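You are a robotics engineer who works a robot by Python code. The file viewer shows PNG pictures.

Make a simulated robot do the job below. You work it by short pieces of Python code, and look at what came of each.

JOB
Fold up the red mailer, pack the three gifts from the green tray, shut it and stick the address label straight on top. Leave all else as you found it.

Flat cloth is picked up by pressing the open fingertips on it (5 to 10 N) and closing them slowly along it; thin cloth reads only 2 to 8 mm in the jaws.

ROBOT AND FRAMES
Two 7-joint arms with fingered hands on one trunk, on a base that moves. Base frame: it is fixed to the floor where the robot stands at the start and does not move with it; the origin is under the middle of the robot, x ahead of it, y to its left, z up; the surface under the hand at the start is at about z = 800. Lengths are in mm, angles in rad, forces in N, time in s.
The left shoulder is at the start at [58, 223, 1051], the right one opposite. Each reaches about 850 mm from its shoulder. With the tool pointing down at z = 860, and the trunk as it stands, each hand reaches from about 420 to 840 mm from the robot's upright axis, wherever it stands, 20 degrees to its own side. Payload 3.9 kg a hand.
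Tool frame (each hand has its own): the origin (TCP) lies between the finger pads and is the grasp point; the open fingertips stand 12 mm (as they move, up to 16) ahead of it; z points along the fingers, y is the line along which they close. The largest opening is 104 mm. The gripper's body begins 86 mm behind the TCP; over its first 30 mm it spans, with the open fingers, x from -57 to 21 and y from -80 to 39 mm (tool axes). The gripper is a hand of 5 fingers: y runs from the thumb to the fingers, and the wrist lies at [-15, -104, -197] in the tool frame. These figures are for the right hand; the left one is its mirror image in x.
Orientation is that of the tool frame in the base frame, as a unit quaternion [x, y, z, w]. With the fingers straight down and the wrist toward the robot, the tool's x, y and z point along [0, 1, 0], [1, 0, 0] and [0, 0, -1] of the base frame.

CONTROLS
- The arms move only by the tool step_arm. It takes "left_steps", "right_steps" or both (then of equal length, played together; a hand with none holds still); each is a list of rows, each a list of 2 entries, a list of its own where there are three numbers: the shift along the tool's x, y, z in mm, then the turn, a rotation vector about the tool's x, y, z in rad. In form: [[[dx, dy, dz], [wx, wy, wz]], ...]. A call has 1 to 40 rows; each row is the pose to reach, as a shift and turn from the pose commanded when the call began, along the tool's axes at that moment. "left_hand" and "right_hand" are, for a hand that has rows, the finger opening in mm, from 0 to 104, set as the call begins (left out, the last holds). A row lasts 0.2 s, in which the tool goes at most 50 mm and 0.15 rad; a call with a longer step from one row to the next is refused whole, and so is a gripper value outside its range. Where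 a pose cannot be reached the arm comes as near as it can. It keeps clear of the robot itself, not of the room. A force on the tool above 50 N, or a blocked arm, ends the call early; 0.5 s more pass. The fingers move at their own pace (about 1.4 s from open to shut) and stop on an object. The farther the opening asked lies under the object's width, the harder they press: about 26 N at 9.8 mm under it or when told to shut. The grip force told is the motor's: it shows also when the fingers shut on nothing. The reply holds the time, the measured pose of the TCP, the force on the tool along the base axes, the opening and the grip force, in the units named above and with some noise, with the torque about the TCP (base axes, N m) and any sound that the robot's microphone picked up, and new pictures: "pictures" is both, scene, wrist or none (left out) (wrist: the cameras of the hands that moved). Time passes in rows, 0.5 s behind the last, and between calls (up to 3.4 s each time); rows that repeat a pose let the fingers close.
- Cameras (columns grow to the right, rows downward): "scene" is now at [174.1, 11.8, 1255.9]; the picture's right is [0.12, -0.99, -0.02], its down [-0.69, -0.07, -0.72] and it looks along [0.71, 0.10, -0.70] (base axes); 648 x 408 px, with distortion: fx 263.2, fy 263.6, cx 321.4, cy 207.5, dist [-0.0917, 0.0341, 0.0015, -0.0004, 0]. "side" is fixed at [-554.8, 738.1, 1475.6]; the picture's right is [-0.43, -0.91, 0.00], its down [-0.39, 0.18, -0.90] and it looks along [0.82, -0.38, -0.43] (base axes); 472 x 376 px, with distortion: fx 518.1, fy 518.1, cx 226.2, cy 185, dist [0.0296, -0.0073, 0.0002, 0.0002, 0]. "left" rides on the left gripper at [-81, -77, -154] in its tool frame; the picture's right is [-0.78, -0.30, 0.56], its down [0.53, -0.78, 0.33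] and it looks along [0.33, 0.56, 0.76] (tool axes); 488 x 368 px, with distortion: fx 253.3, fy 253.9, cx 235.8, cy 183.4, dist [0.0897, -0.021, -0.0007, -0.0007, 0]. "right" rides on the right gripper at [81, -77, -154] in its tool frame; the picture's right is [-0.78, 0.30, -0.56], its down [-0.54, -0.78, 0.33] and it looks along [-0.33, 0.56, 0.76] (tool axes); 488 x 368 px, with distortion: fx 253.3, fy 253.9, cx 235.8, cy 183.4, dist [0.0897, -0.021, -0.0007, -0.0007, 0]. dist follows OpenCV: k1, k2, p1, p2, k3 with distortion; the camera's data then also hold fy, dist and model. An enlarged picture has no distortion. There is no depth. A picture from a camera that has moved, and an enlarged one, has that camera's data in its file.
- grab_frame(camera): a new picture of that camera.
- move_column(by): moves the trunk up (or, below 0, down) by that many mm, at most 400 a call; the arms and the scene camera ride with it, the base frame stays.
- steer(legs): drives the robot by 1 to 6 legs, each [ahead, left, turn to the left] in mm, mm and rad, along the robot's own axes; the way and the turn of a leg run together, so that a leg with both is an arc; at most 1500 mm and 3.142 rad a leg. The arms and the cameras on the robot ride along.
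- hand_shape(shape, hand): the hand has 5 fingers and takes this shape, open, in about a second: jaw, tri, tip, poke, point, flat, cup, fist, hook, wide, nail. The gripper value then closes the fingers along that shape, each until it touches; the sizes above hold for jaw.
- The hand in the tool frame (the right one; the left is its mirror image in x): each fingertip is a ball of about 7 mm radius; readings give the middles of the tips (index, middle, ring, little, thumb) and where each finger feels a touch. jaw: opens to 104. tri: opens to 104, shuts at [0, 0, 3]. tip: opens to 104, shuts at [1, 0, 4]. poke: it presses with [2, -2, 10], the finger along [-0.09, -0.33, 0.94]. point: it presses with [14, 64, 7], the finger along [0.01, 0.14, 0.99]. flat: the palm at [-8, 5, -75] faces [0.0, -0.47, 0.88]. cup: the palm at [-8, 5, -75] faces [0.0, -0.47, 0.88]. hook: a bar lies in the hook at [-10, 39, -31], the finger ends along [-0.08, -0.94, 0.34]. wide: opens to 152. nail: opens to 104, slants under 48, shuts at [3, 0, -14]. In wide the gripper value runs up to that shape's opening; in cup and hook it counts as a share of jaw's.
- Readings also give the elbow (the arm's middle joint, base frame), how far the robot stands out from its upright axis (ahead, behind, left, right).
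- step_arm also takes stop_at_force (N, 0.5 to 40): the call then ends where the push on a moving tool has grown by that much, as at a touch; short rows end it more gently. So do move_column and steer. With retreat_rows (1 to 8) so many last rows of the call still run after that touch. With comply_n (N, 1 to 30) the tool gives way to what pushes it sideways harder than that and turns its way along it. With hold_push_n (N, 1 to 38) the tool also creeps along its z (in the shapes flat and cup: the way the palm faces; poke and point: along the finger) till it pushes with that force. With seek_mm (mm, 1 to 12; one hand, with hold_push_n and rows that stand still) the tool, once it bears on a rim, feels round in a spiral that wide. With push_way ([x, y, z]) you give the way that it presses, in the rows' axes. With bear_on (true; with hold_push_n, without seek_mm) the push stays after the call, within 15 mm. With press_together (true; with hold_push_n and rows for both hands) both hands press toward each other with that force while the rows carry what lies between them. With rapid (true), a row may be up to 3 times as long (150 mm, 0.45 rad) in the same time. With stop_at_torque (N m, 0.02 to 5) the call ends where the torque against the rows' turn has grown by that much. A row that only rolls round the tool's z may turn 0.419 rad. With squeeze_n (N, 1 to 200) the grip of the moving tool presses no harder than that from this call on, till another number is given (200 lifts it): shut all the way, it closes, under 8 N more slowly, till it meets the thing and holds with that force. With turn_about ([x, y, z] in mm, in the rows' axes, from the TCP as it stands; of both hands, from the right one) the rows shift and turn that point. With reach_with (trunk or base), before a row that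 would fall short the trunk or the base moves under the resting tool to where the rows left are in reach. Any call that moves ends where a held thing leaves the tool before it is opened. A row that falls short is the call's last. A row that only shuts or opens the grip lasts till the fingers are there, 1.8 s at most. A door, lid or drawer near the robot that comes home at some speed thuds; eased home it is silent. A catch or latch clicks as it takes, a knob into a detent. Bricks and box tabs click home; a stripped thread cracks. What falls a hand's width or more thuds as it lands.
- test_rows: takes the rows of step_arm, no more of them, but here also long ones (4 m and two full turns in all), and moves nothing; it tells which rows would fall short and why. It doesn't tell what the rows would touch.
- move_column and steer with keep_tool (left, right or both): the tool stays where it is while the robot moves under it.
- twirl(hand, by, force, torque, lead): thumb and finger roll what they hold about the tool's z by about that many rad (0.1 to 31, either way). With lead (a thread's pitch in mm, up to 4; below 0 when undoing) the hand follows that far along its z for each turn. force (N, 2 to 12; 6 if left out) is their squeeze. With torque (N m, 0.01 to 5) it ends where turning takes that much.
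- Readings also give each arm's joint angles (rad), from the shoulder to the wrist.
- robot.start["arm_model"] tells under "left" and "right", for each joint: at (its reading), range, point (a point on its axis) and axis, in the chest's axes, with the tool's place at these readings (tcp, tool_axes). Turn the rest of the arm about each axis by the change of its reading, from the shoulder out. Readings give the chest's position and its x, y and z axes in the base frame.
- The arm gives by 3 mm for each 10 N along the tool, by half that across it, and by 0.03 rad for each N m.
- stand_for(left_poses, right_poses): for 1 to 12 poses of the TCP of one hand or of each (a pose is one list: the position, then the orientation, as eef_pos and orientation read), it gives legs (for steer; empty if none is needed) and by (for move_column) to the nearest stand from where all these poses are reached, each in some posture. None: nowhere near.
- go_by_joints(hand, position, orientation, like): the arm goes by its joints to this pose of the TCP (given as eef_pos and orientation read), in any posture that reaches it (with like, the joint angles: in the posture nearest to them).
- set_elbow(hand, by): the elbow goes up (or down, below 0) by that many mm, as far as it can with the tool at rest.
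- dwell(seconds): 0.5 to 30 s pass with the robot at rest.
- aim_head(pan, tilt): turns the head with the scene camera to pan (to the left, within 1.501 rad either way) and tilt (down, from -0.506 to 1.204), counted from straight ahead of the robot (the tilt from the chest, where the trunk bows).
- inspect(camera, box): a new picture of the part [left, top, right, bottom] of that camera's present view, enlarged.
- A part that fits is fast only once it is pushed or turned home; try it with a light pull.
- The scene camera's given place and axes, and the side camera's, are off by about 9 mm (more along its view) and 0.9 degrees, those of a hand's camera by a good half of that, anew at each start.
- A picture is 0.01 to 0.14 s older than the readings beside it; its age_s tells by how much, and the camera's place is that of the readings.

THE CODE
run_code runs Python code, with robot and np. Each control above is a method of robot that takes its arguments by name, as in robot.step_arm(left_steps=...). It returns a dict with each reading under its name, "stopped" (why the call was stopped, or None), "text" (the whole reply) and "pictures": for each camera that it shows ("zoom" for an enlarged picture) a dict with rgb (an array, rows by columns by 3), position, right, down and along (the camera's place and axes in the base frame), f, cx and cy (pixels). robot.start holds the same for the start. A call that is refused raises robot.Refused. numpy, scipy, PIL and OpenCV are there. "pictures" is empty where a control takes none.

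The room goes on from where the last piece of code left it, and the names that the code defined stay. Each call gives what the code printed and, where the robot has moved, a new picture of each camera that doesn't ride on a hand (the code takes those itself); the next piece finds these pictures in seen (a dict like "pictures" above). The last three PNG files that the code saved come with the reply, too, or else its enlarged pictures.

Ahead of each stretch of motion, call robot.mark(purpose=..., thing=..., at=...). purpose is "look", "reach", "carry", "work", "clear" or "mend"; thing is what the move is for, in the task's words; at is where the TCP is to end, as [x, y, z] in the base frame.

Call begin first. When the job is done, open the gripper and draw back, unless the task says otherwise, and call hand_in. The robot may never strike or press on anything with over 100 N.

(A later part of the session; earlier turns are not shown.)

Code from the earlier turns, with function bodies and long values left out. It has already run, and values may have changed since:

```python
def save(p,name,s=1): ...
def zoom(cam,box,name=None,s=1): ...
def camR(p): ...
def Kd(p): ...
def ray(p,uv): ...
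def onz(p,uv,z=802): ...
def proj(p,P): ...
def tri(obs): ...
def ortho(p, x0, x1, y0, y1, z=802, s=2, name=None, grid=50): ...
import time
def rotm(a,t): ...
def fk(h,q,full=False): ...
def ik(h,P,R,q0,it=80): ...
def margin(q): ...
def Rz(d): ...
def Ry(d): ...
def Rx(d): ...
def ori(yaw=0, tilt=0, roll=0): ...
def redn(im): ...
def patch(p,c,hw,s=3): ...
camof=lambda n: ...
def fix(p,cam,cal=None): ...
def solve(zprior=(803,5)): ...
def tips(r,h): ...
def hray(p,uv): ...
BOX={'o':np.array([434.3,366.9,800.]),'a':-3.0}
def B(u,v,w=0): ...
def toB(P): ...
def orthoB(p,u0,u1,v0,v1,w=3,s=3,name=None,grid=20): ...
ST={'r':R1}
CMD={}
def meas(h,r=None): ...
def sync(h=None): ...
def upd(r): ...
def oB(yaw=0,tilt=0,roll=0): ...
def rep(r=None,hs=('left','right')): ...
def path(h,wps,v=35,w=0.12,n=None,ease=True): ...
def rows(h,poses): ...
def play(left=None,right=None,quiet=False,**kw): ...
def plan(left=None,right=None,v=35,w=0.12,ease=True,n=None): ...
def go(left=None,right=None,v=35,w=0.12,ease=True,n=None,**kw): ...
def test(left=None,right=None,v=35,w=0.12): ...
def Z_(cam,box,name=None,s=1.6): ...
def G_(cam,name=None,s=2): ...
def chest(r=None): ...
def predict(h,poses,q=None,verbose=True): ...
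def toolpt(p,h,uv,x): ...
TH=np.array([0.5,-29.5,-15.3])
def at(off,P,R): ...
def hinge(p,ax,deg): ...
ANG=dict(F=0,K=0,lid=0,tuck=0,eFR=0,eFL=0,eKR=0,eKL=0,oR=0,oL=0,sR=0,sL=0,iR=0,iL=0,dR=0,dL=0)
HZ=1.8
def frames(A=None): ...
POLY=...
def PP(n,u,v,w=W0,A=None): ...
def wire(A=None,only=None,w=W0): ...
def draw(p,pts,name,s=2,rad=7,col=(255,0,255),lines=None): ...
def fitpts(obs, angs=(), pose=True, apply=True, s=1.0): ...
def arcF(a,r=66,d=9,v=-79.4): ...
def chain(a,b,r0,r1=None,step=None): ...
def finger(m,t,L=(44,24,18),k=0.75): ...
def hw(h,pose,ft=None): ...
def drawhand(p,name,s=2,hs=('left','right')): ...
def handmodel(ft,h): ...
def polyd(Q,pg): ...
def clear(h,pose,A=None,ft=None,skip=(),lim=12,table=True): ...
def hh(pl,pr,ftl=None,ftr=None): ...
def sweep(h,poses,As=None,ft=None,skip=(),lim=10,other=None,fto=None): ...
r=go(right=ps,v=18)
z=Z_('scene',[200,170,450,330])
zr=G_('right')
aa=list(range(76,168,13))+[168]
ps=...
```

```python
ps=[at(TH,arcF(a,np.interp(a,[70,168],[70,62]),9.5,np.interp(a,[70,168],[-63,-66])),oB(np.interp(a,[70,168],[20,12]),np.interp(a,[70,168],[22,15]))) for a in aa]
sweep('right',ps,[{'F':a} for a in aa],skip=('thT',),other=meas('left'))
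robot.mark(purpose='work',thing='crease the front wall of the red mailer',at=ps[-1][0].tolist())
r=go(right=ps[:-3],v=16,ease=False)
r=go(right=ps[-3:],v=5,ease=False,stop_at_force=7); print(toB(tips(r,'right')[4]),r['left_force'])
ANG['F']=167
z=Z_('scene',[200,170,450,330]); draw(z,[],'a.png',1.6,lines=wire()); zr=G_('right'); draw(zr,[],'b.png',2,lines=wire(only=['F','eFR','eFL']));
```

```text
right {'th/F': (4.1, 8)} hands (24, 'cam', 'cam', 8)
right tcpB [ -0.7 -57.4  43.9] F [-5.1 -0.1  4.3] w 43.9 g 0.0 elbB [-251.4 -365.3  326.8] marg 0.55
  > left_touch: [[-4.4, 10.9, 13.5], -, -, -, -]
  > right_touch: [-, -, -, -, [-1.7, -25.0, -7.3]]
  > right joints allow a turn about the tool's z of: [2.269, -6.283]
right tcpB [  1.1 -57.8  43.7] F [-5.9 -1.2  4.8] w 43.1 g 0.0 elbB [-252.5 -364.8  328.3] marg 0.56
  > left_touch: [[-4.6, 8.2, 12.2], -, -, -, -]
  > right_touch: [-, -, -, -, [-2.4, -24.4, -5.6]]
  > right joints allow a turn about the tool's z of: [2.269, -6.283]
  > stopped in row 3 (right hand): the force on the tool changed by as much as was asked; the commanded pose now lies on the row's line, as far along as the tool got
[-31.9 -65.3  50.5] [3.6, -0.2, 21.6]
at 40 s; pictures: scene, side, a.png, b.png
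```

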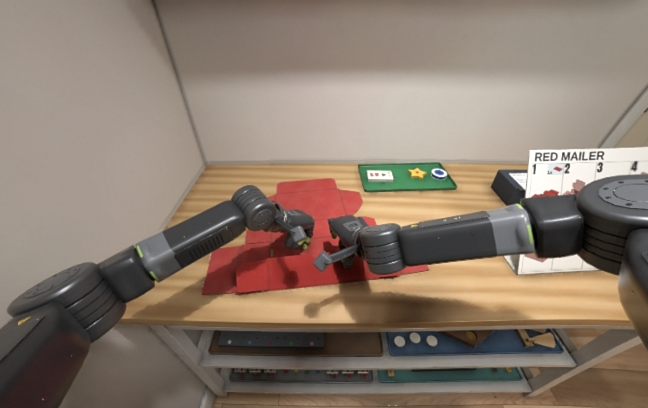

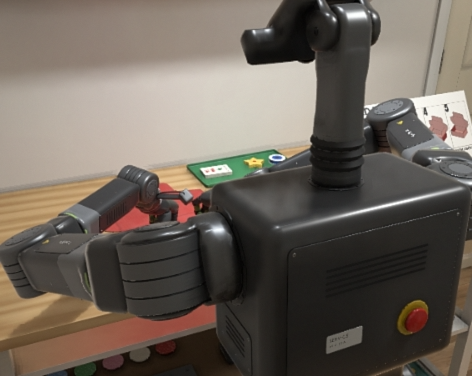

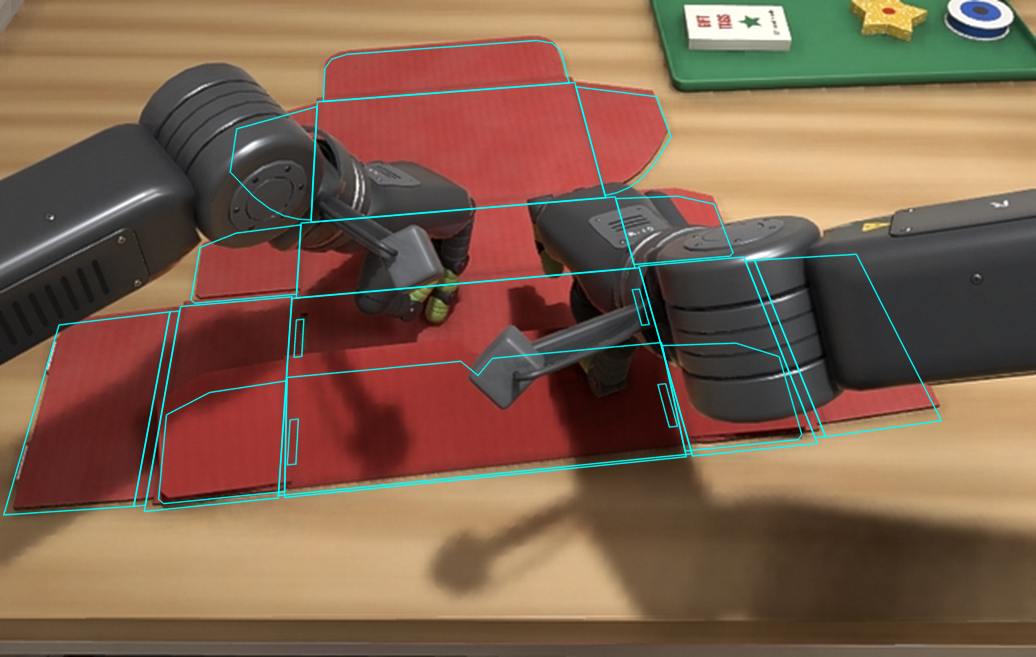

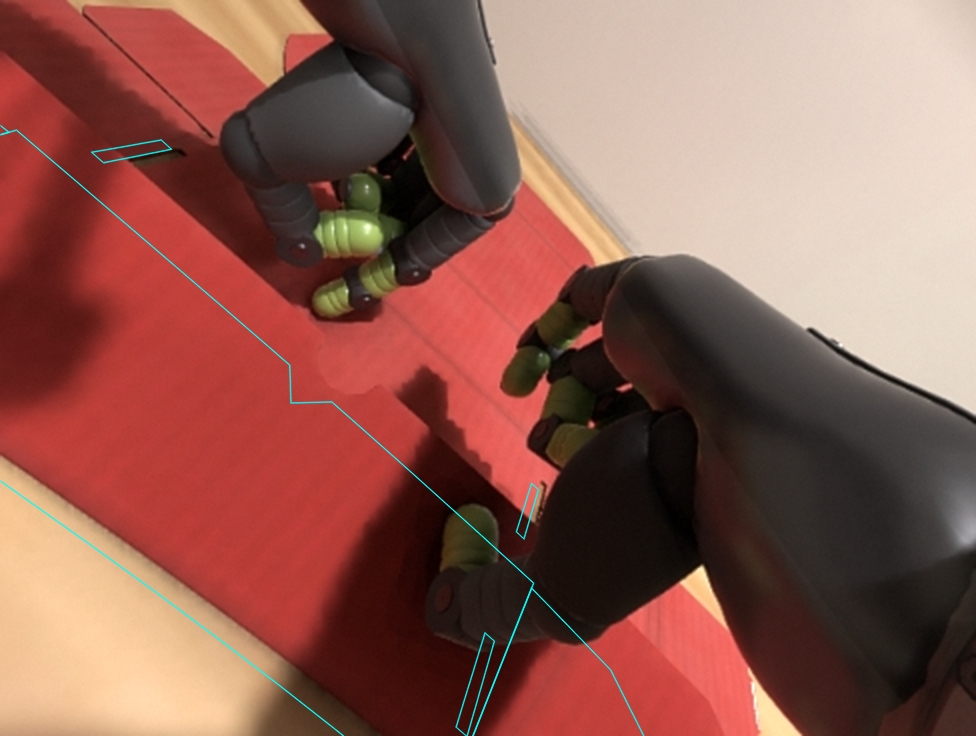

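```python
ANG['F']=135
fitpts([(z,(241,124),'dL',(272,176)),(z,(652,92),'dR',(272,-176)),(z,(938,406),'iR',(-71,-276)),(z,(13,507),'iL',(-71,276)),(z,(571,77),'lid',(301,-110.7))],s=1.6)
print(toB(tips(r,'right')[4]))
robot.mark(purpose='work',thing='crease the front wall of the red mailer',at=meas('right')[0].tolist())
r=upd(robot.dwell(seconds=5)); rep(r)
sync('right')
ps=[at(TH,arcF(a,r_,d_,-68),oB(16,20)) for a,r_,d_ in [(125,62,9.5),(110,64,9.5),(95,66,9.5),(80,69,10),(64,74,12)]]
robot.mark(purpose='clear',thing='front wall of the red mailer',at=ps[-1][0].tolist())
r=go(right=ps,v=20); print(toB(tips(r,'right')[4]),r['left_force'])
ANG['F']=67
z=Z_('scene',[200,170,450,330]); draw(z,[],'a.png',1.6,lines=wire()); zr=G_('right'); draw(zr,[],'b.png',2,lines=wire(only=['F','eFR','eFL']));
```

```text
box [455.9 364.9 800. ] 4.11 {} res [3.3 2.3 1.  0.9 1.6]
[-39.5 -62.1  50.5]
left tcpB [33.  32.   7.6] F [ 1.3 -0.4 24.3] w 0.0 g 0.0 elbB [-208.4  359.5  205. ] marg 0.88
right tcpB [ -6.6 -54.6  43.4] F [-4.5 -0.5  4.2] w 43.6 g 0.0 elbB [-263.6 -357.3  327.6] marg 0.56
  > left_touch: [[-8.3, -10.9, 4.9], -, -, -, -]
  > right_touch: [-, -, -, -, [-1.8, -25.8, -7.4]]
right tcpB [-84.9 -60.6  57.5] F [-0.1 -0.7 -0.3] w 43.6 g 0.0 elbB [-290.7 -399.2  316.8] marg 0.35
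  > left_touch: [[-6.8, -9.8, 6.1], -, -, -, -]
  > right joints allow a turn about the tool's z of: [1.745, -5.934]
[-117.9  -69.7   61.8] [-1.9, 1.0, 25.2]
at 47 s; pictures: scene, side, a.png, b.png
```

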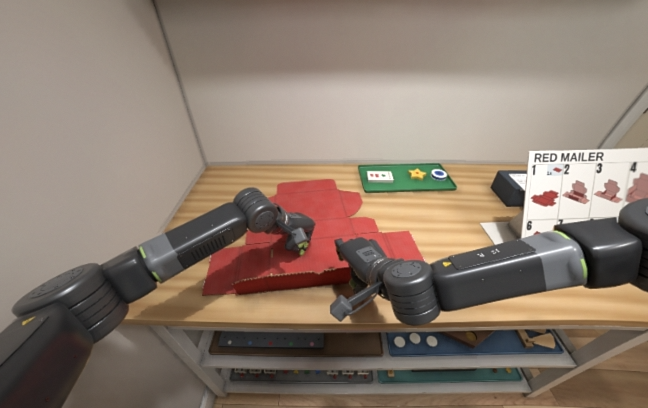

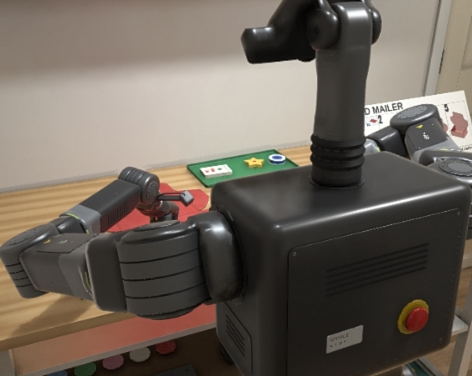

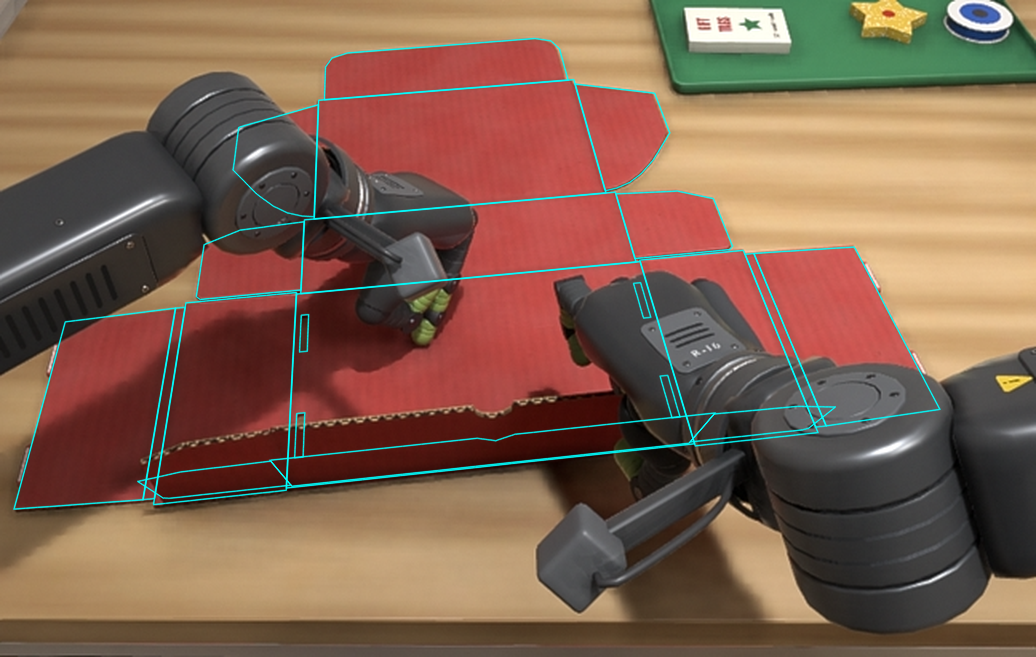

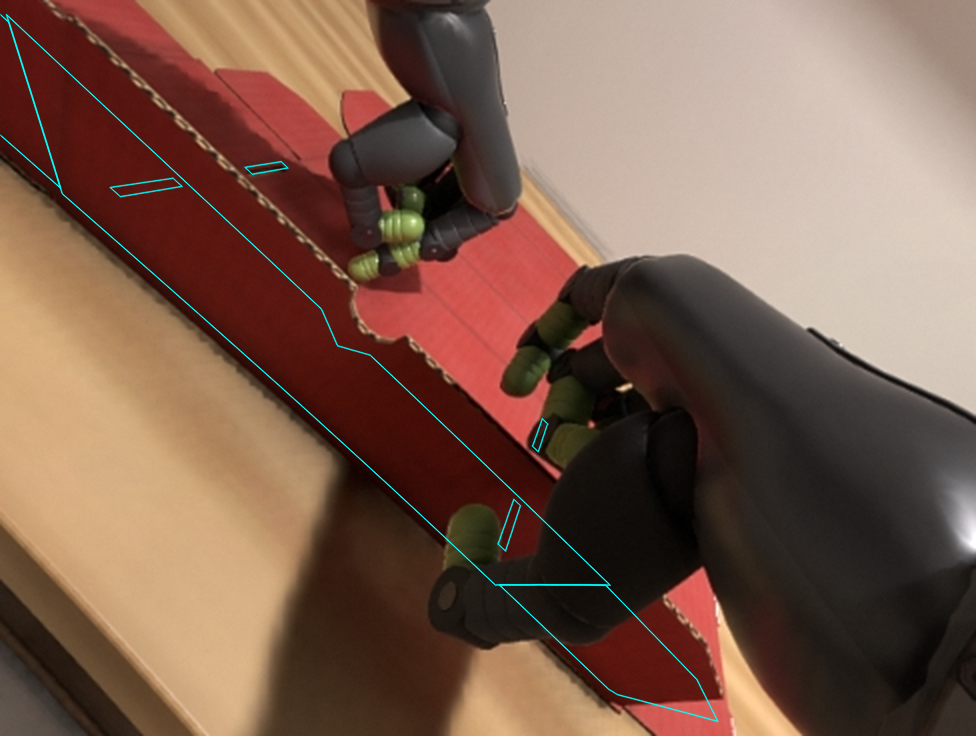

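```python
ANG['F']=80
fitpts([(z,(142,461),'eFL',(-134.5,190)),(z,(493,412),'F',(-141,0)),(zr,(365*0.8,331*0.8),'F',(-141,0))],angs=['F'],pose=False,s=1.6)
draw(z,[],'a.png',1.6,lines=wire()); draw(zr,[],'b.png',2,lines=wire(only=['F','eFR','eFL']))
print(r['text'])
```

```text
box [455.9 364.9 800. ] 4.11 {'F': 78.9} res [2.2 2.1 2.8]
t: 47.2
left_eef_pos: [486.2, 399.4, 808.5]
left_orientation: [0.913, 0.407, -0.009, -0.001]
left_force: [-1.9, 1.0, 25.2]
left_still pressing with: 24
left_moment: [0.01, 0.34, 0.0]
left_gripper_width: 0.0
left_grip_force: 0.1
left_shape: poke
left_fingertips: [[-4.6, -11.5, -2.1], [8.5, -3.9, -47.1], [25.6, -7.0, -56.0], [37.5, -8.5, -60.6], [-4.3, -4.8, -40.6]]
left_touch: [[-6.8, -9.8, 6.1], -, -, -, -]
left_joint angles: [1.213, 0.478, -1.269, 1.417, 1.066, -0.969, 0.216]
left_elbow: [221.6, 708.0, 1004.5]
right_eef_pos: [375.6, 298.4, 857.5]
right_orientation: [0.563, 0.808, 0.143, 0.101]
right_force: [0.0, -0.7, -0.3]
right_moment: [0.05, 0.05, -0.03]
right_gripper_width: 43.6
right_grip_force: 0.0
right_shape: nail
right_fingertips: [[0.6, 29.5, -14.4], [-9.2, -4.5, -47.7], [-24.6, -6.9, -55.1], [-35.7, -7.9, -60.8], [0.4, -30.7, -15.9]]
right_joint angles: [1.639, 0.642, -1.998, 2.161, 0.22, -1.059, 1.677]
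right_elbow: [194.6, -54.1, 1116.8]
right joints allow a turn about the tool's z of: [1.745, -5.934]
trunk travel left (down, up): [-244.0, 147.0]
robot x, y, heading: [-93.9, 361.1, -0.037]
stands out: [640.0, 397.0, 433.0, 478.0]
chest position: [-104.8, 362.2, 1129.5]
chest axes: [[0.9965, -0.0342, -0.0765], [0.0344, 0.9994, 0.0003], [0.0764, -0.0029, 0.9971]]
head pan, tilt: [0.0, 0.618]
stops so far: 1
at 47 s; pictures: a.png, b.png
```

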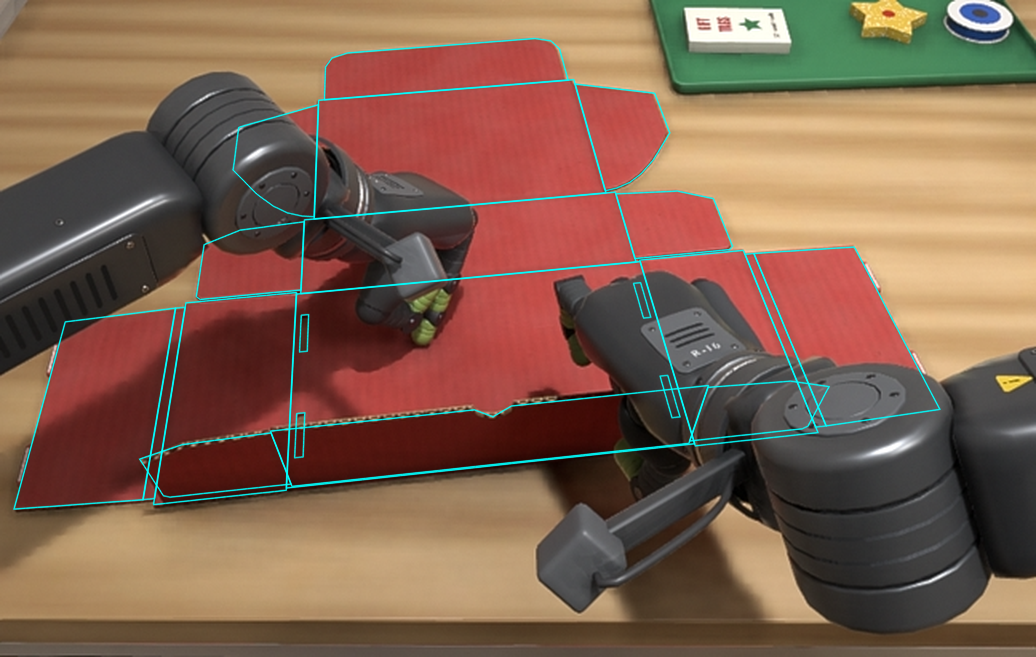

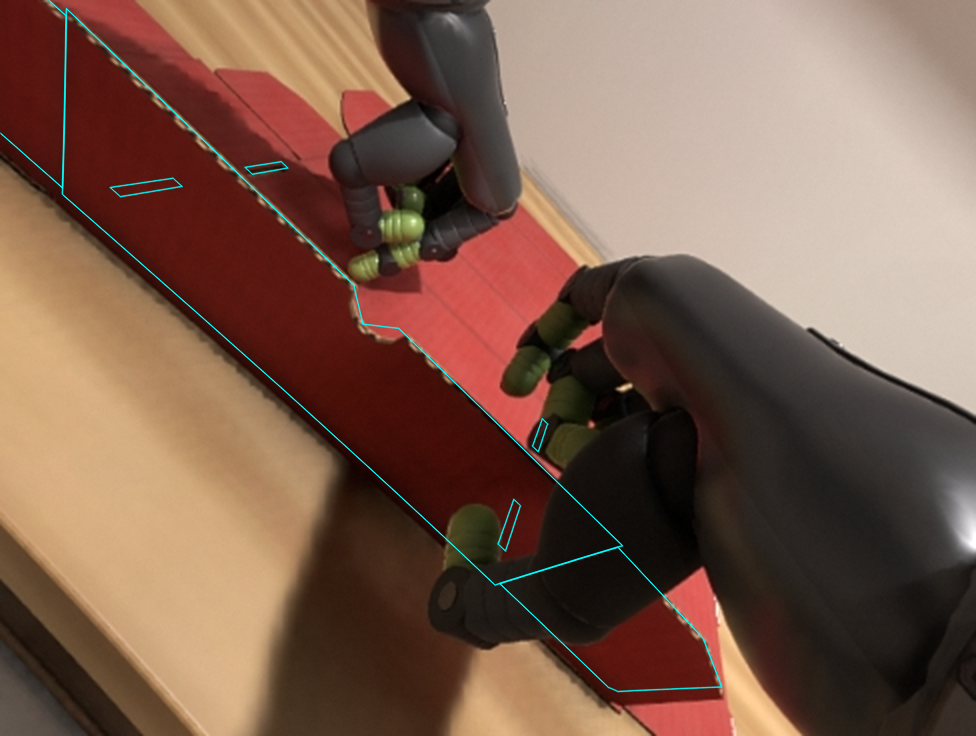

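```python
aa=[82,95,108,120,133]
ps=[at(TH,arcF(a,np.interp(a,[79,133],[69,63]),9.5,-68),oB(16,20)) for a in aa]
robot.mark(purpose='work',thing='crease the front wall of the red mailer',at=ps[-1][0].tolist())
r=go(right=ps,v=18)
for s_ in (2,4,4):
    r=upd(robot.dwell(seconds=s_)); F=np.array(r['right_force'])@Rz(BOX['a']); T=toB(tips(r,'right')[4]); print(r['t'],F.round(2).tolist(),T,'M',(F[2]*(T[0]+76.5)-F[0]*(T[2]-HZ)).round(0))
```

```text
right tcpB [ -7.1 -58.   49.3] F [-2.9 -1.1  1. ] w 43.3 g 0.1 elbB [-270.9 -373.4  318.1] marg 0.58
  > left_touch: [[-6.6, -3.1, 9.8], -, -, -, -]
  > right_touch: [-, -, -, -, [-2.2, -24.8, -7.2]]
  > right joints allow a turn about the tool's z of: [2.269, -6.109]
50.9 [-0.86, -0.84, 0.7] [-39.9 -67.1  53.9] M 71.0
54.9 [-1.51, -0.09, 1.2] [-40.1 -66.7  53.9] M 122.0
58.9 [-0.43, -0.47, 2.0] [-39.8 -67.   54.1] M 96.0
at 59 s; pictures: scene, side
```

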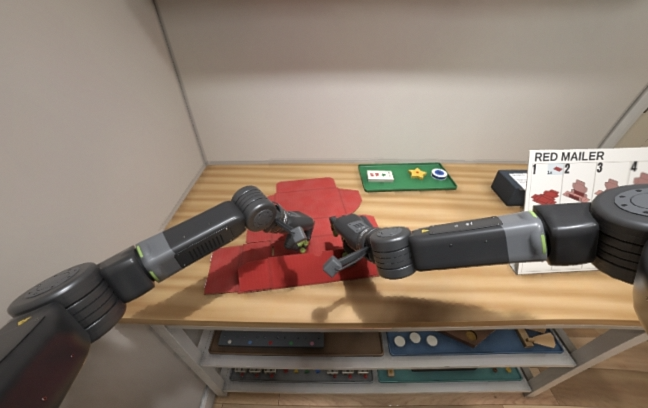

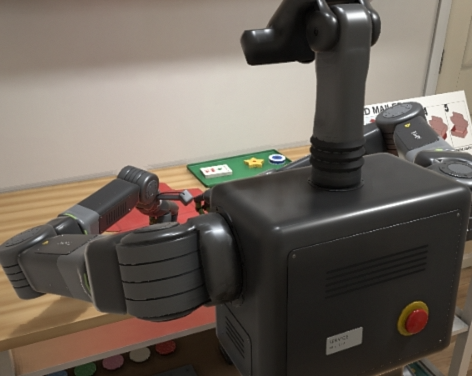

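```python
ps=[at(TH,arcF(a,r_,d_,-68),oB(16,20)) for a,r_,d_ in [(120,64,9.5),(105,65,9.5),(90,68,9.5),(74,76,12)]]
robot.mark(purpose='clear',thing='front wall of the red mailer',at=ps[-1][0].tolist())
r=go(right=ps,v=20); print(toB(tips(r,'right')[4]),r['left_force'],r['left_fingertips'][0])
z=Z_('scene',[200,170,450,330]); draw(z,[],'a.png',1.6,lines=wire()); zr=G_('right'); draw(zr,[],'b.png',2,lines=wire(only=['F','eFR','eFL']));
```

```text
right tcpB [-75.3 -58.7  66.4] F [-0.3  0.2  0.3] w 43.8 g 0.1 elbB [-287.1 -395.7  322.7] marg 0.38
  > left_touch: [[-6.2, -0.1, 9.4], -, -, -, -]
  > right joints allow a turn about the tool's z of: [1.745, -6.109]
[-108.3  -67.9   70.8] [-7.7, 5.9, 25.9] [-3.4, -2.6, 2.6]
at 61 s; pictures: scene, side, a.png, b.png
```

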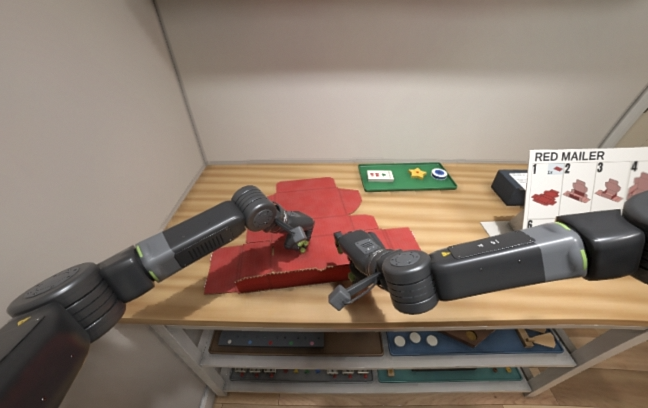

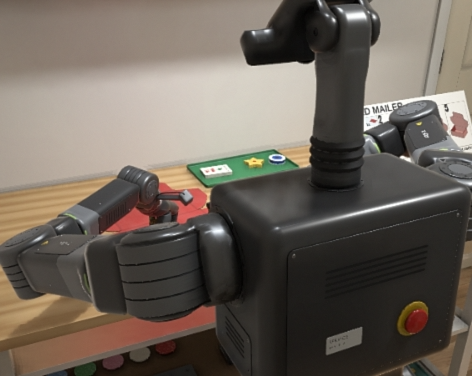

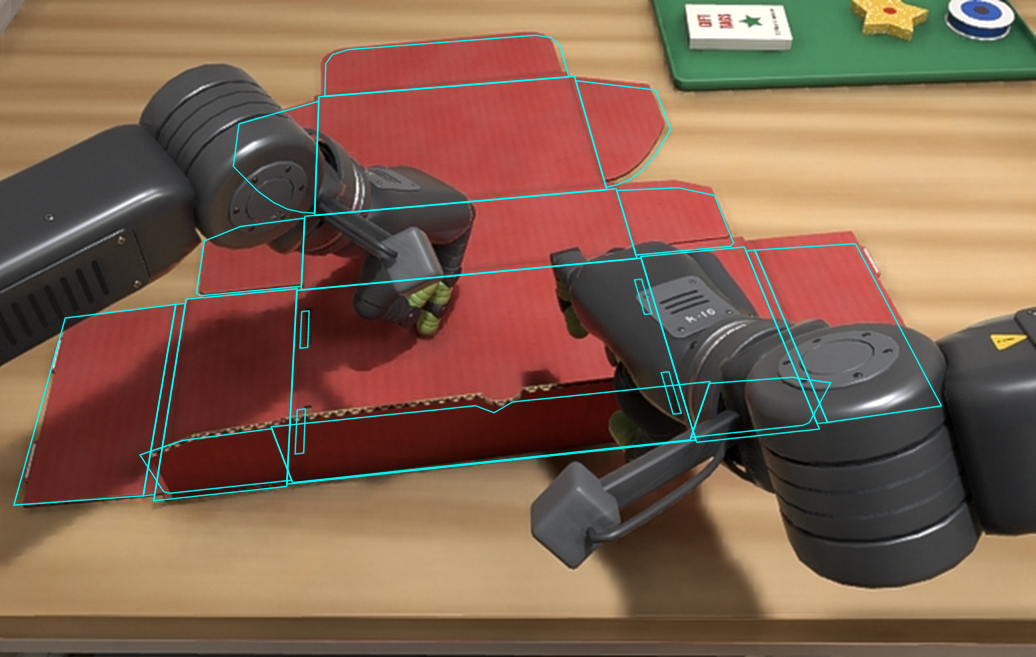

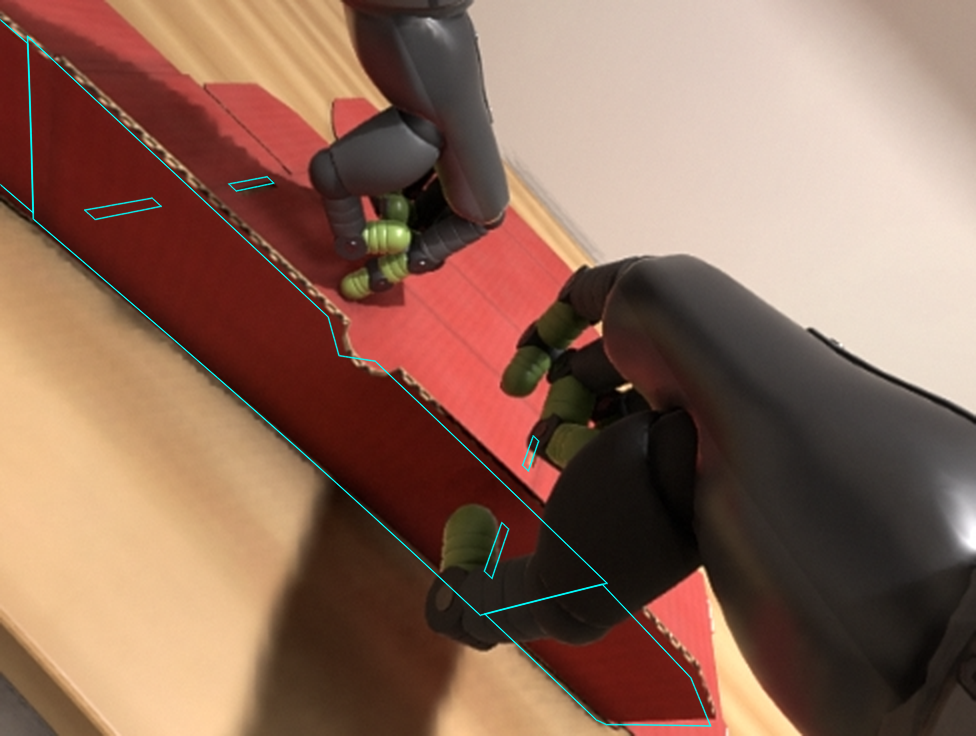

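```python
fitpts([(z,(240,123),'dL',(272,176)),(z,(649,84),'dR',(272,-176)),(z,(851,232),'iR',(71,-276)),(z,(19,505),'iL',(-71,276)),(z,(67,318),'iL',(71,276)),(z,(569,73),'lid',(301,-110.7)),(z,(147,456),'eFL',(-134.5,190)),(z,(498,403),'F',(-141,0)),(zr,(364*0.8,363*0.8),'F',(-141,0))],angs=['F'],s=1.6)
draw(z,[],'a.png',1.6,lines=wire()); print(toB(chest()[0]))
```

```text
box [460.7 362.  800. ] 5.25 {'F': 78.8} res [3.5 1.  1.  1.2 0.1 1.4 2.2 2.1 3. ]
[-563.9   52.4  327.7]
at 61 s; pictures: a.png
```

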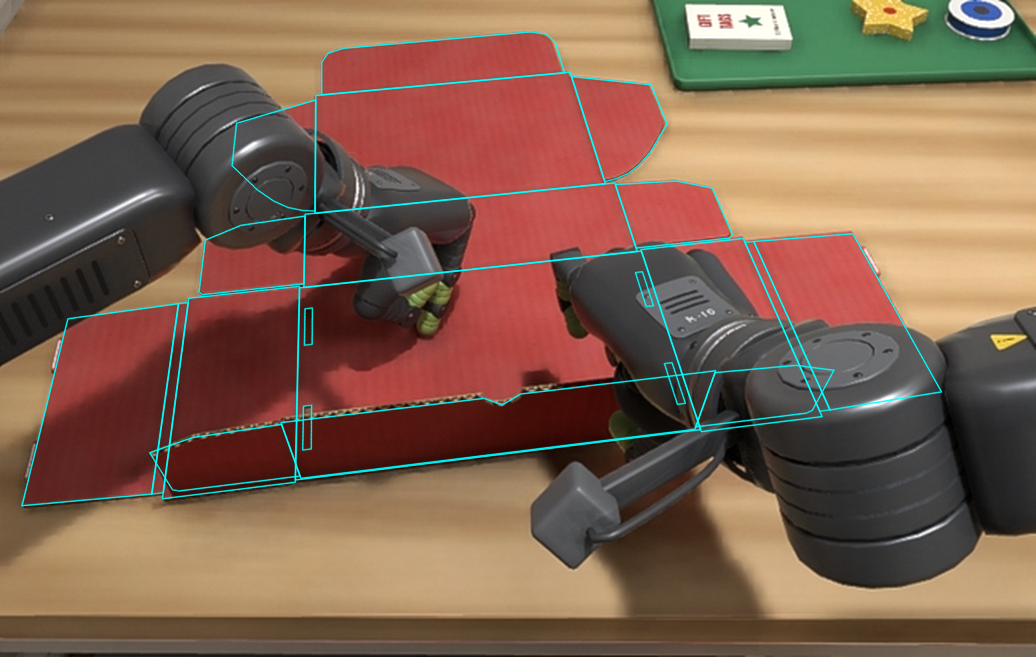

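```python
import itertools
def standchest(x,y,hd,dz=0):
    # chest pose for another stand, from the present one
    c,C=chest(); x0,y0,h0=ST['r']['robot x, y, heading']; Rm=rotm([0,0,1],hd-h0)
    return np.array([x,y,dz])+Rm@(c-[x0,y0,0]),Rm@C
def ikw(h,pose,ch,q0=None,it=40):
    c,C=ch; q,e,a=ik(h,C.T@(pose[0]-c),C.T@pose[1],ST['r'][h+'_joint angles'] if q0 is None else q0,it)
    return q,(margin(q) if e<2 and a<0.02 else -1)
def fastclear(Xb,rr,T,names):
    m=np.full(len(Xb),99.)
    for n in names:
        Q=(Xb-T[n][:3,3])@T[n][:3,:3]; k=np.abs(Q[:,2]-HZ)<rr+25
        if k.any(): m[k]=np.minimum(m[k],polyd(Q[k],POLY[n])-rr[k])
    return np.minimum(m,Xb[:,2]-3.3-rr)
FTn=np.array(ST['r']['right_fingertips']); FTn[4]=TH
Am,nm=handmodel(FTn,'right'); keep=~((np.linalg.norm(Am[:,:3]-TH,axis=1)<12)); As=Am[keep][::1]
ch=standchest(15,300,0.03); sh=toB(ch[0]+ch[1]@np.array([38,-223,0])); print('shoulder',sh)
grid=list(itertools.product(range(30,181,15),range(-15,61,15),range(-45,61,15)))
RS=[ori(y,t,ro) for y,t,ro in grid]
t0=time.time(); TAB={}
for a in [15,30,45,60,75,90,105,120,135,148]:
    T=frames({'K':a}); best=[]
    for rr_,vv in [(72,-108),(85,-105)]:
        c=(T['K']@np.array([76.5+rr_,vv,HZ-9.5,1]))[:3]
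        for g,Rm in zip(grid,RS):
            Xb=(As[:,:3]-TH)@Rm.T+c
            wr=Xb[0]
            if np.linalg.norm(wr-sh)>615 or wr[2]<70: continue
            d=fastclear(Xb,As[:,3],T,['K','lid','tuck','dR','eKR','F','eFR']).min()
            best.append((round(d,1),rr_,g))
    best.sort(reverse=True); TAB[a]=best; print(a,sum(b[0]>1.5 for b in best),best[:7])
print(time.time()-t0)
```

```text
shoulder [-436.5 -244.   324.9]
15 0 [(np.float64(-3.7), 72, (120, 15, -45)), (np.float64(-3.9), 72, (105, 15, -15)), (np.float64(-4.1), 85, (75, 30, 0)), (np.float64(-4.2), 85, (90, 30, -45)), (np.float64(-4.2), 72, (105, 30, -30)), (np.float64(-4.3), 85, (75, 30, -15)), (np.float64(-4.6), 85, (75, 45, 0))]
30 0 [(np.float64(-1.8), 72, (105, 30, -30)), (np.float64(-1.9), 85, (90, 45, -45)), (np.float64(-2.6), 85, (75, 45, 0)), (np.float64(-2.9), 85, (90, 45, -30)), (np.float64(-3.3), 72, (120, 15, -45)), (np.float64(-3.6), 85, (75, 45, -15)), (np.float64(-3.6), 72, (105, 15, -30))]
45 0 [(np.float64(-0.8), 72, (120, 30, -45)), (np.float64(-0.8), 72, (105, 30, -30)), (np.float64(-2.7), 72, (105, 30, -45)), (np.float64(-2.9), 85, (90, 45, -45)), (np.float64(-3.0), 85, (75, 45, -15)), (np.float64(-3.0), 85, (75, 45, -30)), (np.float64(-3.3), 85, (75, 45, -45))]
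60 2 [(np.float64(4.5), 85, (90, 60, -45)), (np.float64(1.6), 72, (105, 45, -45)), (np.float64(-0.6), 72, (120, 30, -45)), (np.float64(-0.6), 72, (105, 30, -45)), (np.float64(-1.9), 72, (105, 30, -30)), (np.float64(-2.5), 72, (105, 15, -45)), (np.float64(-3.0), 85, (105, 45, -45))]
75 0 [(np.float64(-0.1), 72, (105, 30, -45)), (np.float64(-1.0), 85, (75, 60, -45)), (np.float64(-3.0), 85, (90, 60, -45)), (np.float64(-4.1), 72, (75, 15, 30)), (np.float64(-4.3), 85, (90, 45, -45)), (np.float64(-4.7), 85, (60, 60, -45)), (np.float64(-4.9), 72, (105, 15, -45))]
90 0 [(np.float64(1.3), 72, (90, 15, 15)), (np.float64(0.8), 85, (90, 15, 15)), (np.float64(0.3), 85, (75, 0, 30)), (np.float64(0.3), 72, (75, 0, 30)), (np.float64(-0.3), 85, (90, 30, 30)), (np.float64(-0.5), 72, (90, 30, 15)), (np.float64(-0.7), 85, (90, 0, 15))]
105 13 [(np.float64(4.0), 85, (75, -15, 30)), (np.float64(3.1), 72, (90, 15, 30)), (np.float64(3.0), 85, (90, 15, 30)), (np.float64(2.4), 72, (75, 0, 30)), (np.float64(2.3), 85, (75, 0, 30)), (np.float64(2.3), 72, (90, 15, 15)), (np.float64(2.2), 85, (60, -15, 30))]
120 34 [(np.float64(5.0), 85, (60, -15, 45)), (np.float64(4.5), 85, (75, 0, 45)), (np.float64(4.2), 85, (60, -15, 30)), (np.float64(4.2), 72, (60, -15, 30)), (np.float64(4.0), 72, (75, 0, 30)), (np.float64(3.8), 85, (75, 0, 30)), (np.float64(3.8), 72, (90, 15, 30))]
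135 85 [(np.float64(6.0), 85, (60, -15, 45)), (np.float64(6.0), 85, (60, -15, 30)), (np.float64(6.0), 72, (60, -15, 45)), (np.float64(6.0), 72, (60, -15, 30)), (np.float64(5.3), 85, (120, 30, 15)), (np.float64(5.3), 72, (120, 30, 15)), (np.float64(5.2), 85, (75, 0, 45))]
148 128 [(np.float64(5.9), 85, (105, 15, 30)), (np.float64(5.9), 85, (45, -15, 30)), (np.float64(5.9), 72, (105, 15, 30)), (np.float64(5.9), 72, (45, -15, 30)), (np.float64(5.8), 85, (45, -15, 15)), (np.float64(5.8), 72, (75, 0, 30)), (np.float64(5.8), 72, (45, -15, 15))]
8.702853441238403
at 61 s; pictures: none, as the robot has not moved
```

```python
FT_n104=np.array([[1.3,58.1,2.1],[-7.8,-3.2,-45.3],[-25.3,-7.2,-52.2],[-37,-9,-55.8],[0.8,-59.6,1.9]])
FT_point=np.array([[14,63,0],[-8.5,-3.9,-47.1],[-25.6,-7,-56],[-37.5,-8.5,-60.6],[6,-3.6,-40.9]])
FT_poke=np.array([[2.1,1.1,2.4],[-8.5,-3.9,-47.1],[-25.6,-7,-56],[-37.5,-8.5,-60.6],[6,-3.6,-40.9]])
grid=list(itertools.product(range(-45,61,15),range(-30,31,15),range(0,81,10)))
RS=[ori(y,t,ro) for y,t,ro in grid]
TAB={}
for nme,ft in [('n44',FTn),('n104',FT_n104),('point',FT_point)]:
  Am,nm=handmodel(ft,'right'); As=Am[np.linalg.norm(Am[:,:3]-ft[0],axis=1)>12]
  print(nme)
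  for a in [15,30,45,60,90,120,145]:
    T=frames({'K':a}); best=[]
    for rr_,vv in [(70,-112),(68,-132),(84,-112)]:
        c=(T['K']@np.array([76.5+rr_,vv,HZ-8.5,1]))[:3]
        for g,Rm in zip(grid,RS):
            Xb=(As[:,:3]-ft[0])@Rm.T+c
            if np.linalg.norm(Xb[0]-sh)>615 or Xb[0,2]<70: continue
            best.append((round(float(fastclear(Xb,As[:,3],T,['K','lid','tuck','dR','eKR','F','eFR']).min()),1),rr_,vv,g))
    best.sort(reverse=True); TAB[nme,a]=best; print(a,sum(b[0]>1 for b in best),best[:4])
```

```text
n44
15 0 [(-0.7, 68, -132, (-45, -15, 10)), (-2.8, 68, -132, (-45, -15, 20)), (-3.2, 68, -132, (-45, -15, 0)), (-3.3, 68, -132, (-45, -30, 10))]
30 0 [(0.1, 68, -132, (-45, 0, 20)), (-1.8, 68, -132, (-45, 0, 30)), (-2.1, 68, -132, (-45, -15, 20)), (-3.2, 68, -132, (-45, -15, 10))]
45 0 [(-0.7, 68, -132, (-45, 0, 30)), (-1.3, 68, -132, (-45, 15, 30)), (-1.4, 68, -132, (-45, 15, 40)), (-2.1, 68, -132, (-30, 15, 30))]
60 0 [(0.3, 68, -132, (-45, 15, 40)), (-0.4, 68, -132, (-45, 15, 50)), (-1.3, 68, -132, (-45, 15, 30)), (-1.5, 68, -132, (-45, 0, 40))]
90 23 [(6.7, 68, -132, (30, -30, 40)), (5.6, 68, -132, (45, -15, 30)), (5.2, 68, -132, (45, -30, 30)), (5.0, 84, -112, (60, -15, 40))]
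120 76 [(7.6, 68, -132, (30, -15, 30)), (7.3, 70, -112, (45, -15, 40)), (7.3, 68, -132, (45, -15, 40)), (7.1, 68, -132, (45, -15, 30))]
145 98 [(7.5, 68, -132, (45, 0, 20)), (7.2, 68, -132, (45, 0, 10)), (7.0, 70, -112, (60, 15, 0)), (6.6, 70, -112, (60, 0, 40))]
n104
15 0 [(-4.1, 68, -132, (15, -30, 40)), (-4.4, 68, -132, (15, -30, 30)), (-4.5, 68, -132, (30, -30, 20)), (-4.8, 68, -132, (15, -30, 20))]
30 0 [(-2.6, 68, -132, (15, -30, 40)), (-2.7, 68, -132, (30, -15, 50)), (-2.8, 68, -132, (45, -15, 30)), (-3.0, 68, -132, (15, -30, 30))]
45 0 [(-1.0, 68, -132, (30, -15, 50)), (-1.3, 68, -132, (45, 0, 50)), (-1.7, 68, -132, (0, -30, 50)), (-1.7, 68, -132, (0, -30, 40))]
60 3 [(2.4, 68, -132, (15, -30, 60)), (1.9, 68, -132, (30, -15, 60)), (1.5, 68, -132, (45, 0, 60)), (0.7, 68, -132, (45, 0, 50))]
90 62 [(7.0, 68, -132, (30, -30, 50)), (6.7, 68, -132, (30, -30, 40)), (6.6, 68, -132, (45, -30, 30)), (6.4, 70, -112, (30, -30, 50))]
120 202 [(10.4, 84, -112, (45, -30, 50)), (10.4, 70, -112, (45, -30, 50)), (10.3, 84, -112, (60, -30, 40)), (10.1, 84, -112, (45, -30, 40))]
145 187 [(11.0, 84, -112, (60, -30, 40)), (11.0, 84, -112, (60, -30, 30)), (11.0, 84, -112, (45, -30, 30)), (11.0, 70, -112, (60, -30, 40))]
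point
15 0 [(-0.5, 68, -132, (30, -30, 20)), (-0.6, 84, -112, (0, 0, 0)), (-0.6, 84, -112, (-15, 0, 0)), (-0.6, 84, -112, (-30, 0, 0))]
30 0 [(0.7, 68, -132, (15, -30, 40)), (-0.3, 68, -132, (30, -15, 40)), (-0.3, 68, -132, (0, -30, 20)), (-0.4, 68, -132, (30, -15, 50))]
45 2 [(2.3, 68, -132, (15, -30, 50)), (1.6, 68, -132, (30, -15, 50)), (0.6, 68, -132, (45, 0, 40)), (0.5, 68, -132, (45, 0, 30))]
60 13 [(4.3, 68, -132, (15, -30, 50)), (3.6, 68, -132, (30, -15, 50)), (2.2, 68, -132, (45, 0, 40)), (1.9, 68, -132, (45, 0, 50))]
90 78 [(10.5, 68, -132, (30, -30, 50)), (10.4, 68, -132, (30, -30, 40)), (9.9, 68, -132, (45, -15, 50)), (9.3, 68, -132, (45, -15, 40))]
120 207 [(15.1, 68, -132, (60, -30, 30)), (14.9, 84, -112, (45, -30, 50)), (14.8, 84, -112, (60, -30, 30)), (14.8, 84, -112, (45, -30, 40))]
145 297 [(16.4, 84, -112, (60, -30, 30)), (16.4, 70, -112, (60, -30, 30)), (16.4, 68, -132, (60, -30, 30)), (16.3, 84, -112, (60, -30, 20))]
at 61 s; pictures: none, as the robot has not moved
```

```python
IP=FT_point[0]
def cK(a,r_,v,d=8.5): return PP('K',76.5+r_,v,HZ-d,{'K':a})
RP={'scoop':at(TH,B(180,-160,8),oB(56,8)),'lift':at(TH,cK(45,95,-128,9.5),oB(85,35,-15)),'p20':at(IP,cK(20,95,-130),oB(15,-20,40)),'p60':at(IP,cK(60,72,-125),oB(25,-20,50)),'p90':at(IP,cK(90,70,-118),oB(35,-25,45)),'p120':at(IP,cK(120,70,-110),oB(50,-25,35)),'p145':at(IP,cK(145,68,-105),oB(55,-25,20)),
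'side':at(TH,B(0,-285,8),oB(90,8)),'pinch':(B(-25,-118,35),oB(90,0))}
LP={'hold':(B(-15,40,13),oB(0,12)),'hold2':(B(-15,40,13),oB(-20,12)),'away':(B(-110,275,120),oB(-10,10)),'away2':(B(-20,270,60),oB(0,10))}
def elbow(h,q,ch): return ch[1]@fk(h,q,True)[3][3]+ch[0]
def wallgap(P): return 510-((P[1]-366.9)*np.cos(np.radians(3))+(P[0]-434.3)*np.sin(np.radians(3)))-78
for st in [(0,300,0.03),(20,300,0.09),(30,280,0.12),(0,280,0.15)]:
    ch=standchest(*st); o=[]
    for n,p in RP.items(): q,m=ikw('right',p,ch); o.append('%s %.2f'%(n,m))
    for n,p in LP.items(): q,m=ikw('left',p,ch); o.append('L%s %.2f gap %.0f'%(n,m,wallgap(elbow('left',q,ch))))
    print(st,' | '.join(o))
```

```text
(0, 300, 0.03) scoop 0.43 | lift 0.74 | p20 0.23 | p60 0.35 | p90 0.39 | p120 0.45 | p145 0.68 | side 0.50 | pinch 0.14 | Lhold 0.36 gap 115 | Lhold2 0.34 gap 75 | Laway -1.00 gap -22 | Laway2 0.21 gap -27
(20, 300, 0.09) scoop 0.28 | lift 0.99 | p20 0.24 | p60 0.35 | p90 0.36 | p120 0.54 | p145 0.74 | side 0.50 | pinch 0.06 | Lhold 0.35 gap 116 | Lhold2 0.32 gap 76 | Laway -1.00 gap -22 | Laway2 0.19 gap -28
(30, 280, 0.12) scoop 0.20 | lift 0.99 | p20 0.19 | p60 0.33 | p90 0.32 | p120 0.60 | p145 0.77 | side 0.47 | pinch 0.00 | Lhold 0.31 gap 119 | Lhold2 0.29 gap 81 | Laway -1.00 gap 4 | Laway2 0.21 gap -10
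(0, 280, 0.15) scoop 0.31 | lift 0.96 | p20 0.22 | p60 0.34 | p90 0.34 | p120 0.54 | p145 0.74 | side 0.50 | pinch 0.06 | Lhold 0.43 gap 127 | Lhold2 0.42 gap 92 | Laway 0.05 gap -6 | Laway2 0.32 gap -2
at 61 s; pictures: none, as the robot has not moved
```

```python
sync('right')
Rs0=Rz(5)@ori(50,8)
ps=[at(TH,B(-108,-85,105),oB(22,18)),(np.array([400,130,925.]),Rz(5)@ori(38,12)),(np.array([470,50,910.]),Rs0)]
pl=plan(right=ps,v=35); sweep('right',pl['right'],other=meas('left')); predict('right',pl['right'])
robot.mark(purpose='reach',thing='lid of the red mailer',at=ps[-1][0].tolist())
r=play(**pl)
sync('left'); P,Rl=CMD['left']
robot.mark(purpose='carry',thing='slide the red mailer nearer',at=(P+[-105,-100,0]).tolist())
r=play(left=[CMD['left']]*4,hold_push_n=9,push_way=[0,0,1],bear_on=True); print(r['left_fingertips'][0])
P,Rl=CMD['left']
pl=plan(left=[(P+[-50,0,0],Rl),(P+[-92,-15,0],Rl),(P+[-106,-55,0],Rl),(P+[-108,-103,0],Rl)],v=14); predict('left',pl['left'])
sweep('left',pl['left'][-1:],other=meas('right'),lim=-99)
r=play(**pl,hold_push_n=9,push_way=[0,0,1],bear_on=True); print(r['left_fingertips'][0],r['left_eef_pos'])
z=Z_('scene',[220,175,520,365],'a.png',1.6)
```

```text
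right {} hands (65, 'cam', 'palm', 0)
right elbow v max/min -400 -447 w min 349 end [-373.3 -436.3  403.3] min marg 0.00 err 199.2
right tcpB [ -20.5 -312.4  110.6] F [-1.1  0.5 -0.2] w 43.8 g 0.0 elbB [-385.7 -460.6  349. ] marg 0.50
  > left_touch: [[-4.4, 7.9, 10.5], -, -, -, -]
  > right joints allow a turn about the tool's z of: [0.524, -1.222]
left tcpB [28.7 35.6 14.7] F [-3.   1.6  9.2] w 0.0 g 0.1 elbB [-204.3  370.4  206.4] marg 0.89
  > left_touch: [[-3.6, 7.4, 12.0], -, -, -, -]
  > left joints allow a turn about the tool's z of: [1.222, -2.443]
[-1.9, 3.4, 4.3]
left elbow v max/min 402 325 w min 183 end [-204.1  325.3  182.7] min marg 0.68 err 0.0
left {} hands (199, 'palm', 'idx', 0)
left tcpB [-87.7 -56.6  10.4] F [-0.2  2.8  9.4] w 0.0 g 0.0 elbB [-208.3  322.6  175.4] marg 0.74
  > left_touch: [[-6.8, -8.2, 6.8], -, -, -, -]
  > left joints allow a turn about the tool's z of: [2.269, -2.793]
[-3.9, -9.5, -1.4] [378.5, 297.6, 810.4]
at 69 s; pictures: scene, side, a.png
```

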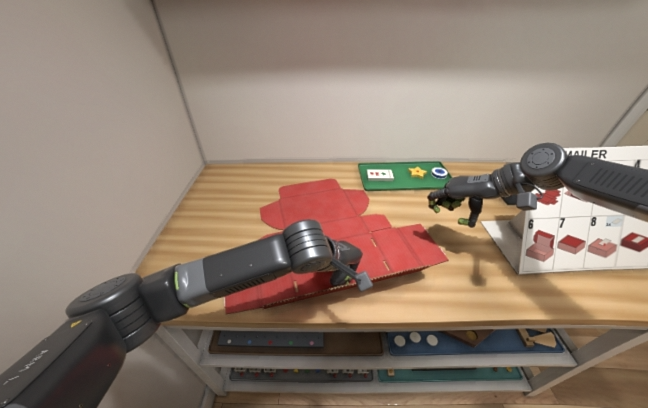

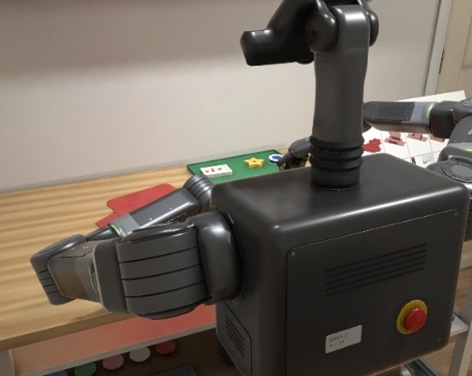

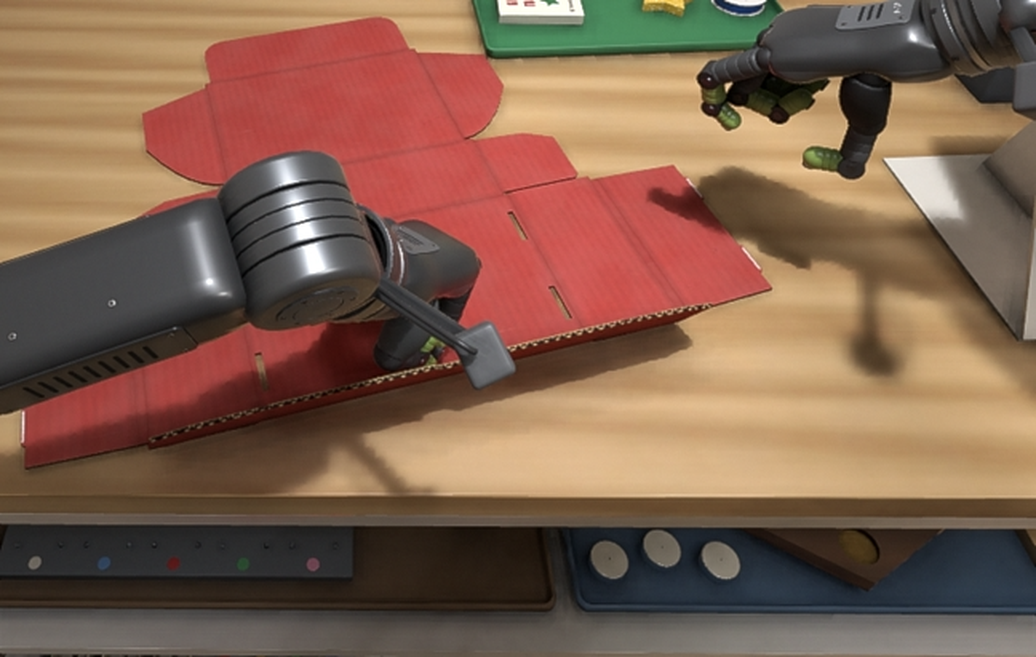

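```python
BOX['a']=14;BOX['o']=np.array([435,365,800.])
fitpts([(z,(142,114),'dL',(272,176)),(z,(485,56),'dR',(272,-176)),(z,(675,166),'iR',(71,-276)),(z,(772,290),'iR',(-71,-276)),(z,(25,466),'iL',(-71,276)),(z,(414,49),'lid',(301,-110.7)),(z,(517,226),'base',(40.5,-114.5)),(z,(561,302),'base',(-40.5,-114.5)),(z,(261,371),'base',(-40.5,114.5))],s=1.6)
draw(z,[],'a.png',1.6,lines=wire()); print(toB(tips(r,'left')[0])); rep()
drawhand(Z_('scene',[410,135,570,245]),'b.png',1.6,hs=('right',)); zz=Z_('scene',[420,180,490,235]); draw(zz,tips(r,'right'),'c.png',1.6); print(r['right_joint angles'])
```

```text
box [441.  309.4 800. ] 11.98 {} res [1.2 1.9 0.8 1.  1.6 1.9 0.5 1.1 0.6]
[-72.3   6.8  12. ]
left tcpB [-63.5   1.4  10.4] F [0.1 2.8 9.4] w 0.0 g 0.0 elbB [-138.9  392.2  175.4] marg 0.74
right tcpB [ -25.6 -262.8  109. ] F [ 0.5 -0.4 -0.2] w 43.8 g 0.1 elbB [-410.8 -363.2  346.3] marg 0.50
  > left_touch: [[-6.8, -8.2, 6.8], -, -, -, -]
  > left joints allow a turn about the tool's z of: [2.269, -2.793]
[1.805, 0.983, -1.925, 1.326, 2.361, -0.822, -0.99]
at 69 s; pictures: a.png, b.png, c.png
```

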